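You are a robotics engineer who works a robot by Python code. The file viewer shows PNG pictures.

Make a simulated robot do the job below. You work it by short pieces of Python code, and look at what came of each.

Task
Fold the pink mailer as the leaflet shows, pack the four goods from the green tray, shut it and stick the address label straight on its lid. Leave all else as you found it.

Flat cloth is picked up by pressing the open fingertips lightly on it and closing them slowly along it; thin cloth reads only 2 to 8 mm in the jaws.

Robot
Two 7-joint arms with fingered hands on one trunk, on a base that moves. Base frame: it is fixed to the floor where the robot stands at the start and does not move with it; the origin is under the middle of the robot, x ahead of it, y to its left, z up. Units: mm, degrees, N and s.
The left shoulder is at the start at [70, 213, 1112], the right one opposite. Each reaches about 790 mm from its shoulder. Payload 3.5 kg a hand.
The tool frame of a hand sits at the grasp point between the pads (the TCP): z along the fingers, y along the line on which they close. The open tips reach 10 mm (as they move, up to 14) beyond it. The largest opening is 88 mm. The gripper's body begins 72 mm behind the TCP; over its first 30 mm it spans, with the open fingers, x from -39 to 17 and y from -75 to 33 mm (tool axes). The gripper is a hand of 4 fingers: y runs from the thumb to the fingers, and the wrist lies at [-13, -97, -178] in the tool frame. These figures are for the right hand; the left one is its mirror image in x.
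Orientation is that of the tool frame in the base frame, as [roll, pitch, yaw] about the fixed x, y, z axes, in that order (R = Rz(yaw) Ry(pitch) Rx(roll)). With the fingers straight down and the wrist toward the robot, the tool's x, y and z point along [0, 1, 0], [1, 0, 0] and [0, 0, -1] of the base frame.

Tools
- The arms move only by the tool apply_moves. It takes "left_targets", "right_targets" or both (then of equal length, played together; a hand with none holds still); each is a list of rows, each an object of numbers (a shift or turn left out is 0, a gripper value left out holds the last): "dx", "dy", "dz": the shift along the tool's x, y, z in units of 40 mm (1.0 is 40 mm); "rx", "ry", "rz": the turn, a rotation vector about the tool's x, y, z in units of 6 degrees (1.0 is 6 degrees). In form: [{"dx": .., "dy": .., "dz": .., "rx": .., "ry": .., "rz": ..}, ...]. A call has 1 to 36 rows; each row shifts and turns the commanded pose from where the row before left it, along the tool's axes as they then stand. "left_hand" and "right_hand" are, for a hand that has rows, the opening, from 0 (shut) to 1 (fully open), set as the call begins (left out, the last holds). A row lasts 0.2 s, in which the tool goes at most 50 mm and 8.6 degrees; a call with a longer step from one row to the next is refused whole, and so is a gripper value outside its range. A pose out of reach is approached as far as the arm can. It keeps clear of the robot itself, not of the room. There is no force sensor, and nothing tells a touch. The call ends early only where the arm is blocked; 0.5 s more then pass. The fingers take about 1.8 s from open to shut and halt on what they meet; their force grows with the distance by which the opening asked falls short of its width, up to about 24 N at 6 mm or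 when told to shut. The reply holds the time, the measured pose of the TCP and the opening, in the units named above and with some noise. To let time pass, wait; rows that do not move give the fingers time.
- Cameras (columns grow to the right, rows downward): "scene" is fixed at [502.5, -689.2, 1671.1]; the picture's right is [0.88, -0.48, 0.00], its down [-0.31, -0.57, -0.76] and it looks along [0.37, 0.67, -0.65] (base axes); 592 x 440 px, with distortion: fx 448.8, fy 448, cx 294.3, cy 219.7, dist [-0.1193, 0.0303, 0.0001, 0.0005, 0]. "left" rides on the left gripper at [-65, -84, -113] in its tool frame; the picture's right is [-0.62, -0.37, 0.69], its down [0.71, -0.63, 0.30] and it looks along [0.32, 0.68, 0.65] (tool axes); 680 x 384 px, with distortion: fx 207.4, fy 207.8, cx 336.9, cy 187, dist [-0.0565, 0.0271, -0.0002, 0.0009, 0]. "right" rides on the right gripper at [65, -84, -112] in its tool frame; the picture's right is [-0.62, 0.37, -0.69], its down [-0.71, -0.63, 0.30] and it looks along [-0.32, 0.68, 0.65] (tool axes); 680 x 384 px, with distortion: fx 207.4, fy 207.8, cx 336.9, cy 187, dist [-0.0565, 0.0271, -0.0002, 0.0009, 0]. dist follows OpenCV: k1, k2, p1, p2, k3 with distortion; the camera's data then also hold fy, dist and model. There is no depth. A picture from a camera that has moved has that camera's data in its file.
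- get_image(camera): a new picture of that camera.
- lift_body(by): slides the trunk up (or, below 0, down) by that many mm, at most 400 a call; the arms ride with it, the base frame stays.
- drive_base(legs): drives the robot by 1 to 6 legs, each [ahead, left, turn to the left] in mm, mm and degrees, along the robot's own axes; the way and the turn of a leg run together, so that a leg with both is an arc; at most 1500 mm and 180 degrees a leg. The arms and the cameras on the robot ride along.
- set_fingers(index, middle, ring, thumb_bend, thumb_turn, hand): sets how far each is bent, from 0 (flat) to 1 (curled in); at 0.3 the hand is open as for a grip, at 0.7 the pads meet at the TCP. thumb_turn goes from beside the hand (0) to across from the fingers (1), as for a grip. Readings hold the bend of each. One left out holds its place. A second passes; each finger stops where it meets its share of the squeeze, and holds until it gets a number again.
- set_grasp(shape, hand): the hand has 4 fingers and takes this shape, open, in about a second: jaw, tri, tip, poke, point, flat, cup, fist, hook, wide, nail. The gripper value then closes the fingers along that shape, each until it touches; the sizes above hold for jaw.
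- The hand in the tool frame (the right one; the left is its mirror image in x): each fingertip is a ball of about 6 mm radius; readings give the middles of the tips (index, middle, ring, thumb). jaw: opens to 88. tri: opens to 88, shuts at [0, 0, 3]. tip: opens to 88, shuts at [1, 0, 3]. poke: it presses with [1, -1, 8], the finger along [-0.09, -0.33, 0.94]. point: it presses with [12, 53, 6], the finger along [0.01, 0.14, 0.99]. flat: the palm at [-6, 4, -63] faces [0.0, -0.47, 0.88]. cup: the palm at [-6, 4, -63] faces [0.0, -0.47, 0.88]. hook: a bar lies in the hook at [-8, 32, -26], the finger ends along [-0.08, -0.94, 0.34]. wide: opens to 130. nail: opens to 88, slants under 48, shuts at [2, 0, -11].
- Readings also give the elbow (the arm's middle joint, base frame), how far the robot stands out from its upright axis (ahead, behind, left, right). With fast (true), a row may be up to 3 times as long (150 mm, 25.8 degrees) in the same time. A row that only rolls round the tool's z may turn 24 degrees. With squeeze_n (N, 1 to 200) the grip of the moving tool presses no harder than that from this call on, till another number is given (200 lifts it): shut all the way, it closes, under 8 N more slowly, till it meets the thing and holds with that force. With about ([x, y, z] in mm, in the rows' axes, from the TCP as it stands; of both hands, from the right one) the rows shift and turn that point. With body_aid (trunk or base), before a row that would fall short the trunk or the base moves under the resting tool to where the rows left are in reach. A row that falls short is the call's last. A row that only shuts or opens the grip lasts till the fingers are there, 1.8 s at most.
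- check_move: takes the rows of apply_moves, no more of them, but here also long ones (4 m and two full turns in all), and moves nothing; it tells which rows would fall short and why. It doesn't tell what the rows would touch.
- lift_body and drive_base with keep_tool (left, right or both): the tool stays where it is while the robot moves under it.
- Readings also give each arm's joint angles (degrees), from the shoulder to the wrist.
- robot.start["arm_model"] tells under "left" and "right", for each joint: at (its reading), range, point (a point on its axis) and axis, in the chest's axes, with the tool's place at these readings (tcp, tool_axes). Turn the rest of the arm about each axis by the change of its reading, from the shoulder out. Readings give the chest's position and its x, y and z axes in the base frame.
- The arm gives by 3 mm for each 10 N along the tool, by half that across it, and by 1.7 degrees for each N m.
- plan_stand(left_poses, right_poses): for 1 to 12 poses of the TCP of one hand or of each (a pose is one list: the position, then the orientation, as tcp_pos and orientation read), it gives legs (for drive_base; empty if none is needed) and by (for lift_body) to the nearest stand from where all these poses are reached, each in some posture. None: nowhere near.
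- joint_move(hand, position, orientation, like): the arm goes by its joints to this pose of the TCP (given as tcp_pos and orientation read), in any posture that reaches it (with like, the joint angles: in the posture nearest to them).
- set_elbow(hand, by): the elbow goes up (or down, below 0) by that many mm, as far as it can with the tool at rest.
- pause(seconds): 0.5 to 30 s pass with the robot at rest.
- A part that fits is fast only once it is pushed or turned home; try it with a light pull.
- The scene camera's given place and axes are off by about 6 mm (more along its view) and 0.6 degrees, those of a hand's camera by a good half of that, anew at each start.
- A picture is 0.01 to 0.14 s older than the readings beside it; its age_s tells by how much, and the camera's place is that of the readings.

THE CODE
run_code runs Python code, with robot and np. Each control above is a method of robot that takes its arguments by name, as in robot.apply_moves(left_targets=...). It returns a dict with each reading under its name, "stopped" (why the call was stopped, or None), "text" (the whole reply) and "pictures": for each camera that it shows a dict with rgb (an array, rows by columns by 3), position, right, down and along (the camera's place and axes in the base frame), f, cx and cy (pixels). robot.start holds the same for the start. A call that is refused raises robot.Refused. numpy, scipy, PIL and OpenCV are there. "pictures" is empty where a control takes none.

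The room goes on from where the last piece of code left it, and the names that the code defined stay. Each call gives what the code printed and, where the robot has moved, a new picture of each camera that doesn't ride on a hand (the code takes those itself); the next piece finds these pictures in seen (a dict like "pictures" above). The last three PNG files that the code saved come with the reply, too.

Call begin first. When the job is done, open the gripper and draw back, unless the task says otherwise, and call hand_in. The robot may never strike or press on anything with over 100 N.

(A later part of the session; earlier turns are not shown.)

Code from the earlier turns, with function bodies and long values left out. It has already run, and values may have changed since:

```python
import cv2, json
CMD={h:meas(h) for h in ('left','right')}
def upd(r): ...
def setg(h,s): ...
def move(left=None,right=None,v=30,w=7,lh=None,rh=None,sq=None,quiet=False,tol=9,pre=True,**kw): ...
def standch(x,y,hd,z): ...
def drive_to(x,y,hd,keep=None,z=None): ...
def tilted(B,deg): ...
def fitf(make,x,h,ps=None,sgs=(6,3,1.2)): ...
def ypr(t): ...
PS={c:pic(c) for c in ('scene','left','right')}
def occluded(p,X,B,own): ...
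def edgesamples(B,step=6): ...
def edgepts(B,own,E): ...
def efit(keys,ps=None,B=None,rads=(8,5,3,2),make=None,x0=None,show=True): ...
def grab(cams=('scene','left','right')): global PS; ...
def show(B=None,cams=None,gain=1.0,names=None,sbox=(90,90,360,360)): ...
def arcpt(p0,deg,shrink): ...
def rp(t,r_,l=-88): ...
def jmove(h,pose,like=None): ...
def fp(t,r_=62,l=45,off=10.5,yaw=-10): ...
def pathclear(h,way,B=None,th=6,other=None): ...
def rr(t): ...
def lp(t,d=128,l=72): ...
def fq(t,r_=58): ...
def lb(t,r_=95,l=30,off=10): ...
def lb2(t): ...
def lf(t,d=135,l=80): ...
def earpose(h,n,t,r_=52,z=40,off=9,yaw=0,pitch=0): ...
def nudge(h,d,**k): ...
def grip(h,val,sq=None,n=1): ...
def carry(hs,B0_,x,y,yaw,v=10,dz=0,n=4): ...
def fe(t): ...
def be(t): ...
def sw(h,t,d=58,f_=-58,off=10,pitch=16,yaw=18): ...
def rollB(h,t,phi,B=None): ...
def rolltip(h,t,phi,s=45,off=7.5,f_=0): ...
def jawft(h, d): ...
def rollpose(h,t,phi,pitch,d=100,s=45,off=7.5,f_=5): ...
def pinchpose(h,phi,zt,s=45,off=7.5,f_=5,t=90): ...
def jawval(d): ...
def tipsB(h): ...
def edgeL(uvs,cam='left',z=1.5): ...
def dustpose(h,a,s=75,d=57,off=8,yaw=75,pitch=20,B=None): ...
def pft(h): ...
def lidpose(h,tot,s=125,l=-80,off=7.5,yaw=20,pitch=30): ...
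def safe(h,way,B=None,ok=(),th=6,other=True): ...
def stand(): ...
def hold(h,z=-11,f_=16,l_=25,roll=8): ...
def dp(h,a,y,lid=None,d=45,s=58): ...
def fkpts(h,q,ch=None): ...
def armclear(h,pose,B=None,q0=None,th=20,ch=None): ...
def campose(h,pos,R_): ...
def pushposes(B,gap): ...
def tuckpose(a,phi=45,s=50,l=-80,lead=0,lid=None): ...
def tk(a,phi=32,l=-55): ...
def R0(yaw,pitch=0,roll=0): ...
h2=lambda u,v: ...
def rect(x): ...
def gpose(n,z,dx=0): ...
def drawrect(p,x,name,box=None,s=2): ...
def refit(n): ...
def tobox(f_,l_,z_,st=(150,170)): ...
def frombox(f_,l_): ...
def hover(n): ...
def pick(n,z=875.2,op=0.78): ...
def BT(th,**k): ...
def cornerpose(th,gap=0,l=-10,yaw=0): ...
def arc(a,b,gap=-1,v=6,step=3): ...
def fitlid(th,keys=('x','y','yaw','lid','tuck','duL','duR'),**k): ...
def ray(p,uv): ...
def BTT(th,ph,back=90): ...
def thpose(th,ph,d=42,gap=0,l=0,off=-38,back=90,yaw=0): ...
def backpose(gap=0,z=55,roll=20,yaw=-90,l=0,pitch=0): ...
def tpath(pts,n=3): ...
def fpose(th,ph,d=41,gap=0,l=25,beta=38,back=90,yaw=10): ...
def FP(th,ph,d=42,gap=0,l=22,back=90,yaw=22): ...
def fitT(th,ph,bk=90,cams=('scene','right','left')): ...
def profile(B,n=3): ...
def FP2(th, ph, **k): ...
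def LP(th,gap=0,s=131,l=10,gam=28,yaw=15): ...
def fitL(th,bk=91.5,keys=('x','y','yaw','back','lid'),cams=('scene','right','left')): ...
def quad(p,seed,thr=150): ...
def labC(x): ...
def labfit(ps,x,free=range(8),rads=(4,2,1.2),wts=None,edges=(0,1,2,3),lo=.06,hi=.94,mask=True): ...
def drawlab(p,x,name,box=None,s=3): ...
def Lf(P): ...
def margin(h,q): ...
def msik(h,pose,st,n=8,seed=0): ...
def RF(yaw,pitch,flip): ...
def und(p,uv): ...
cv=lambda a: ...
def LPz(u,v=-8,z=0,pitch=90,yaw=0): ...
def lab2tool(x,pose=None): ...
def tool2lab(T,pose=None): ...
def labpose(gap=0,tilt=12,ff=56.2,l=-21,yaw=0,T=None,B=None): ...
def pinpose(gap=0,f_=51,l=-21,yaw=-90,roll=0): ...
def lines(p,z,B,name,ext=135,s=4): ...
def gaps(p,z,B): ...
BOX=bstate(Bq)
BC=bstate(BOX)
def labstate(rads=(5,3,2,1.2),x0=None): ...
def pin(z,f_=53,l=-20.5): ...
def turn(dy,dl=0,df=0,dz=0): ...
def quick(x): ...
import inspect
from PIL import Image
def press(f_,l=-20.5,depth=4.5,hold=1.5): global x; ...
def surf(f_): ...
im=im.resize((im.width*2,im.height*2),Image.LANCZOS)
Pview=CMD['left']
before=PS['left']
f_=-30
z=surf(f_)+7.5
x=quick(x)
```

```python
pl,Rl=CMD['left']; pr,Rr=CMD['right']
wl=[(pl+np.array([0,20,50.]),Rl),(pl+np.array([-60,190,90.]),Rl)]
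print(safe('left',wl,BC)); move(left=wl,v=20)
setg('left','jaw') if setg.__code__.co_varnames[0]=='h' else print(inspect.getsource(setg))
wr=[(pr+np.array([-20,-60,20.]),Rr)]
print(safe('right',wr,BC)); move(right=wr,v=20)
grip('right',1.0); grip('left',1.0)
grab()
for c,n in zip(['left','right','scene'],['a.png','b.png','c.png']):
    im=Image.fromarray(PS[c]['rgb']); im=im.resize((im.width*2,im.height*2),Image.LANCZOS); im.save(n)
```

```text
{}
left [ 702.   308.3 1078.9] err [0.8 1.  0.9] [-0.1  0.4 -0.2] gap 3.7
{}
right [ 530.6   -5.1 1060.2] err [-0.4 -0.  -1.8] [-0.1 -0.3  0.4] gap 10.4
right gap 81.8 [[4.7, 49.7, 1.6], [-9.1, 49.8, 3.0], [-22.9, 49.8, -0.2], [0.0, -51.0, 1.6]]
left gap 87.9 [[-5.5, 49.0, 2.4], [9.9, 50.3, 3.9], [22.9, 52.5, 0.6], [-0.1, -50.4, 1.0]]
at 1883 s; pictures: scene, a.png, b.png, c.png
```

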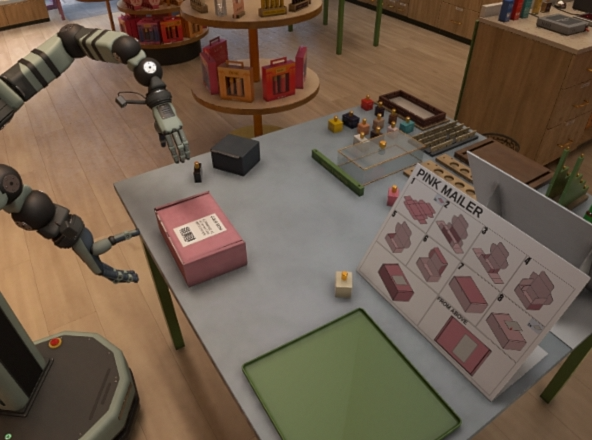

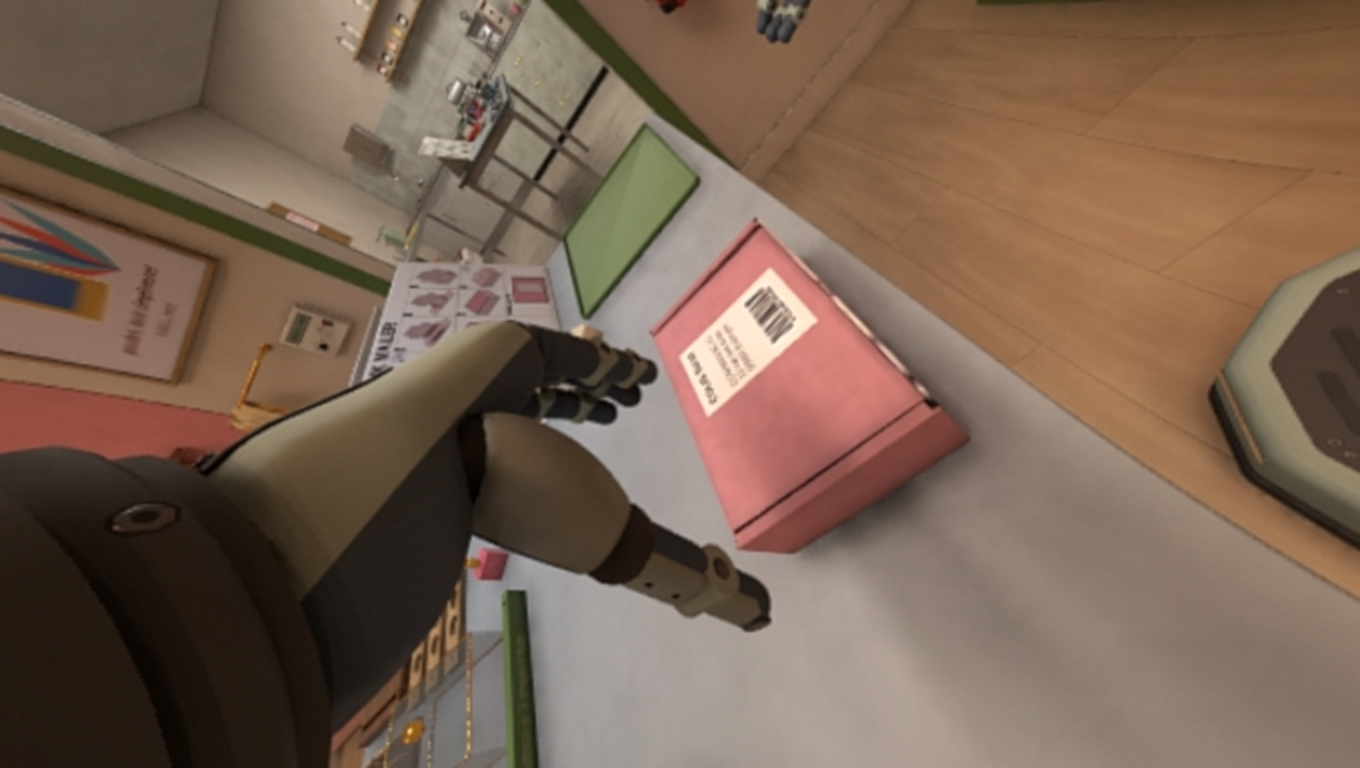

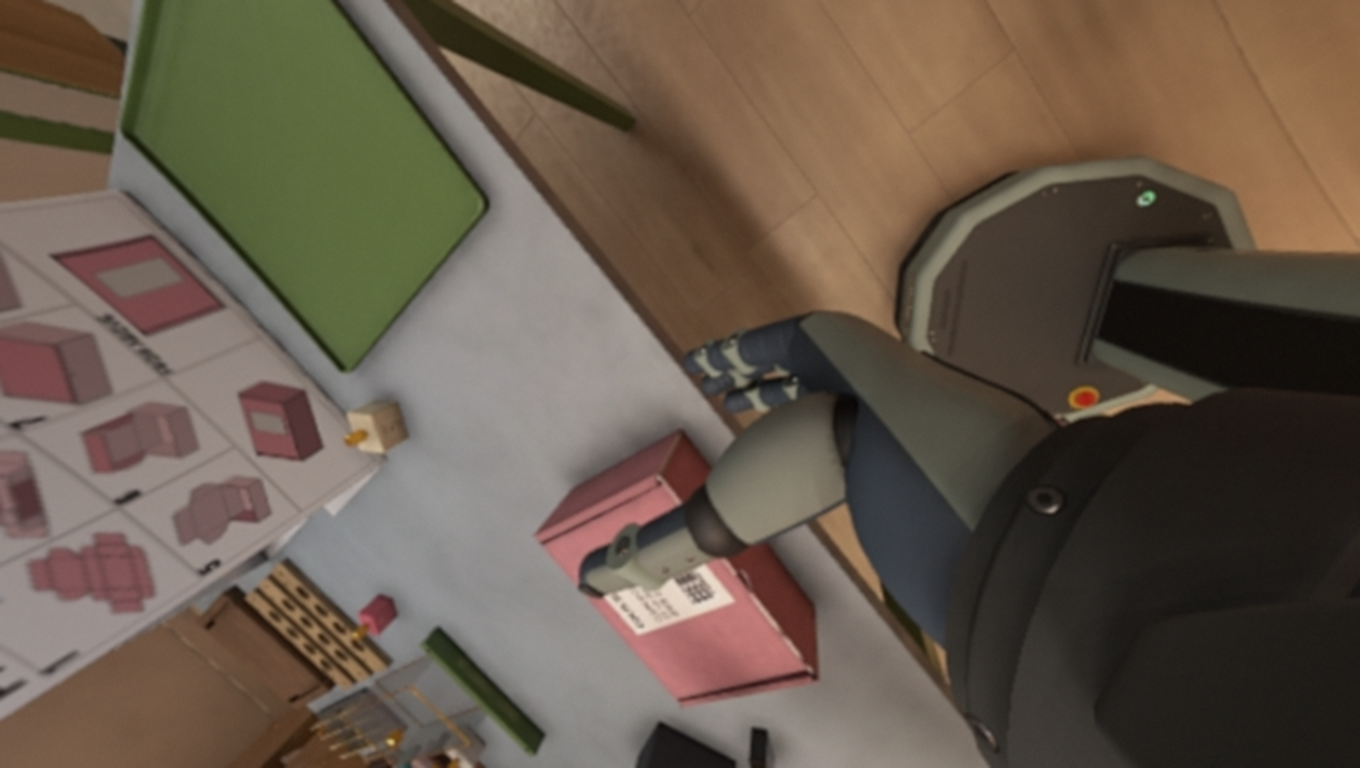

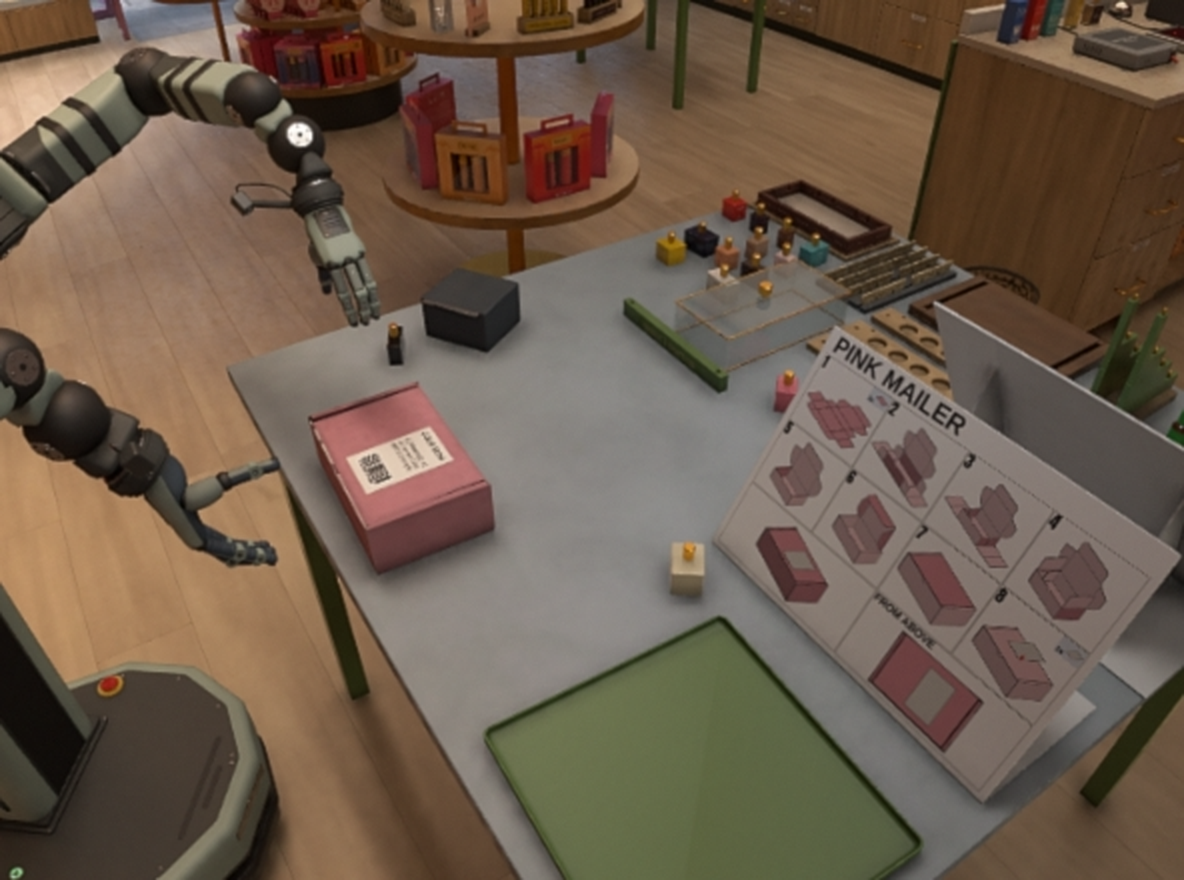

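```python
pl,Rl=CMD['left']
wl=[(pl+np.array([-90,40,20.]),Rl)]
print(safe('left',wl,BC)); move(left=wl,v=20)
upd(robot.pause(seconds=10))
x=quick(x)
s0=robot.start['pictures']['scene']['rgb']; s1=PS['scene']['rgb']
A0=cv2.resize(s0,None,fx=2,fy=2,interpolation=cv2.INTER_CUBIC); A1=cv2.resize(s1,None,fx=2,fy=2,interpolation=cv2.INTER_CUBIC)
Image.fromarray(A0).save('a.png'); Image.fromarray(A1).save('b.png')
g0=cv2.GaussianBlur(s0.astype('f'),(0,0),1); g1=cv2.GaussianBlur(s1.astype('f'),(0,0),1); g1*=np.median(g0/(g1+1e-3),axis=(0,1))
D=np.clip(abs(g0-g1).max(2)*5,0,255).astype('uint8'); Image.fromarray(cv2.resize(D,None,fx=2,fy=2)).save('c.png')
```

```text
{}
left [ 612.5  346.5 1099.1] err [ 1.3 -0.8  1.1] [-0.1  0.4 -0.2] gap 87.9
[647.  150.2 935.8   1.4   1.8  -0.2  76.5 114.5] n [120, 101, 76] med 0.1
[[-55.7, -60.2, 74.5], [-56.9, 16.3, 74.2], [57.5, 18.2, 77.8], [58.7, -58.3, 78.1]] edge yaw 0.92
at 1899 s; pictures: scene, a.png, b.png, c.png
```

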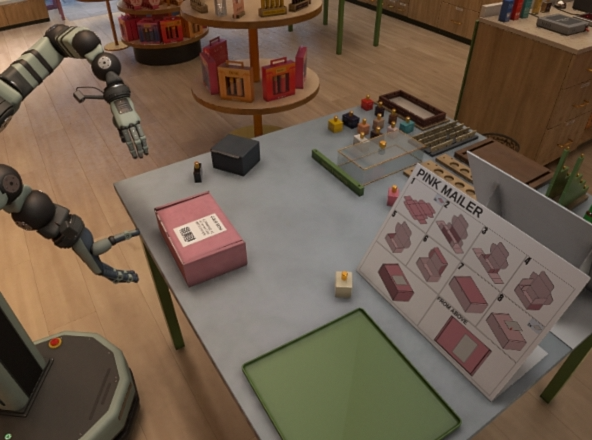

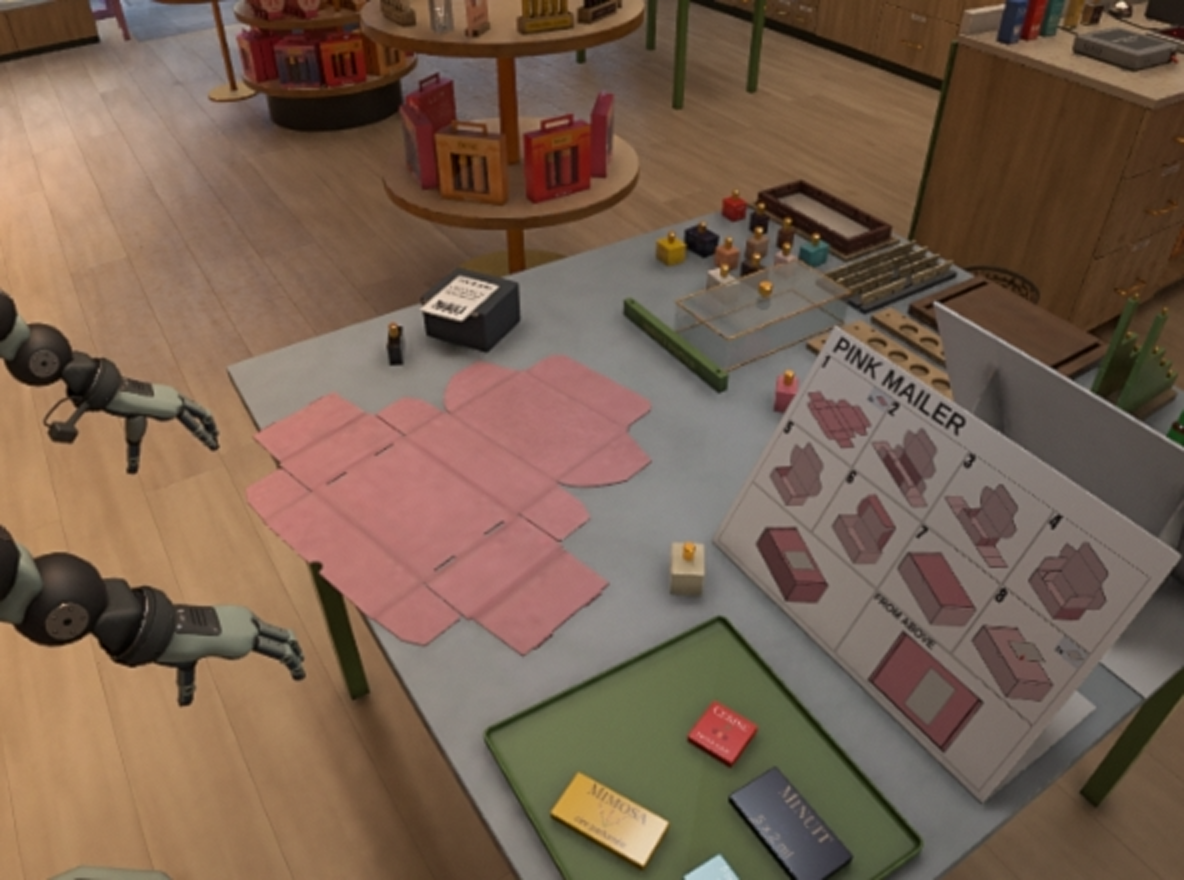

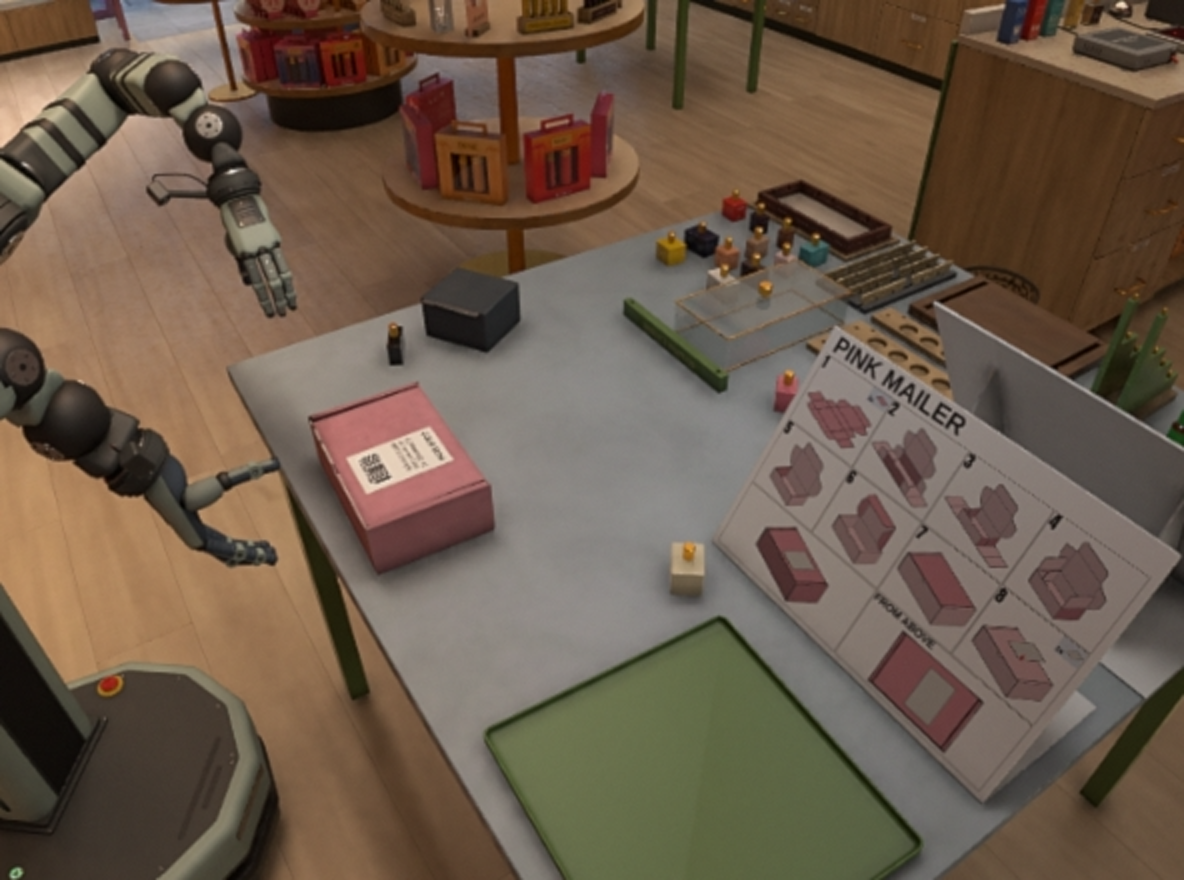

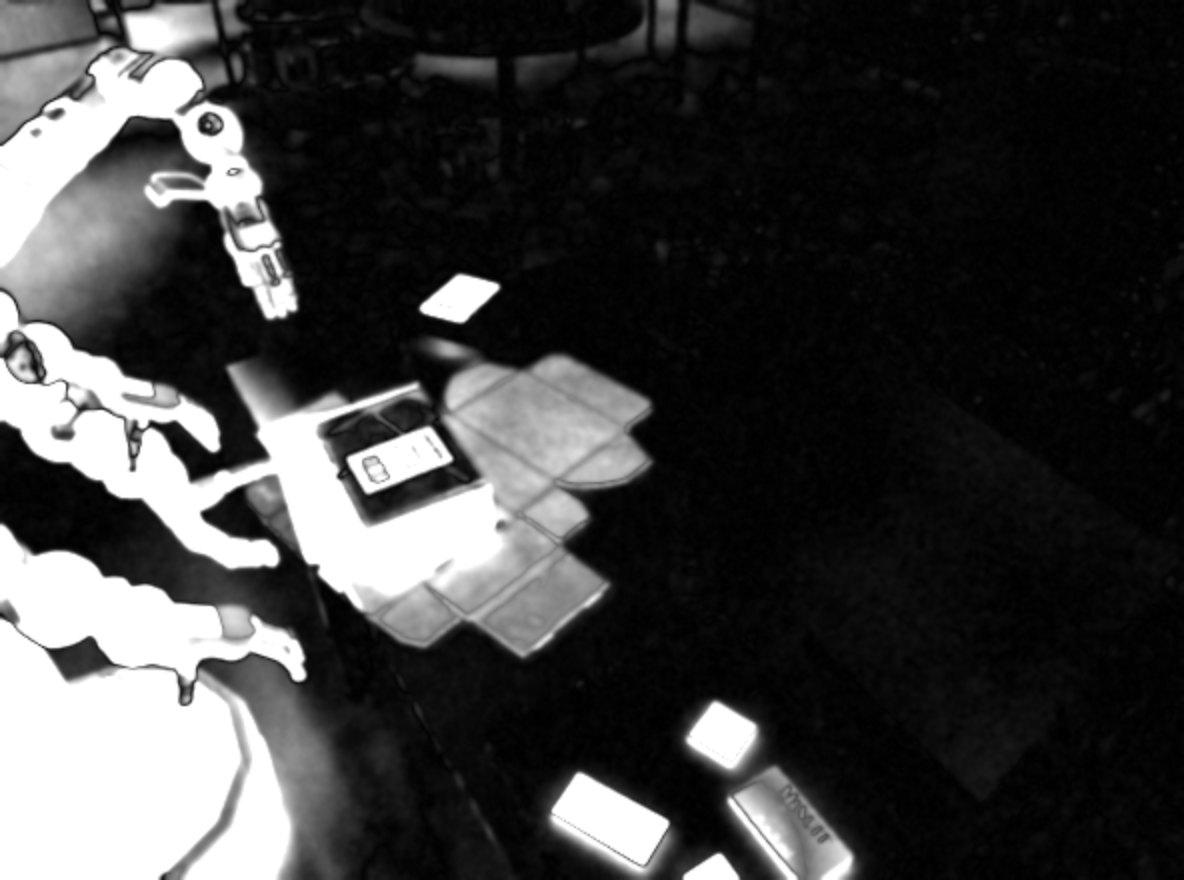

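Request:
hand_in()

```text
Handed in.
```

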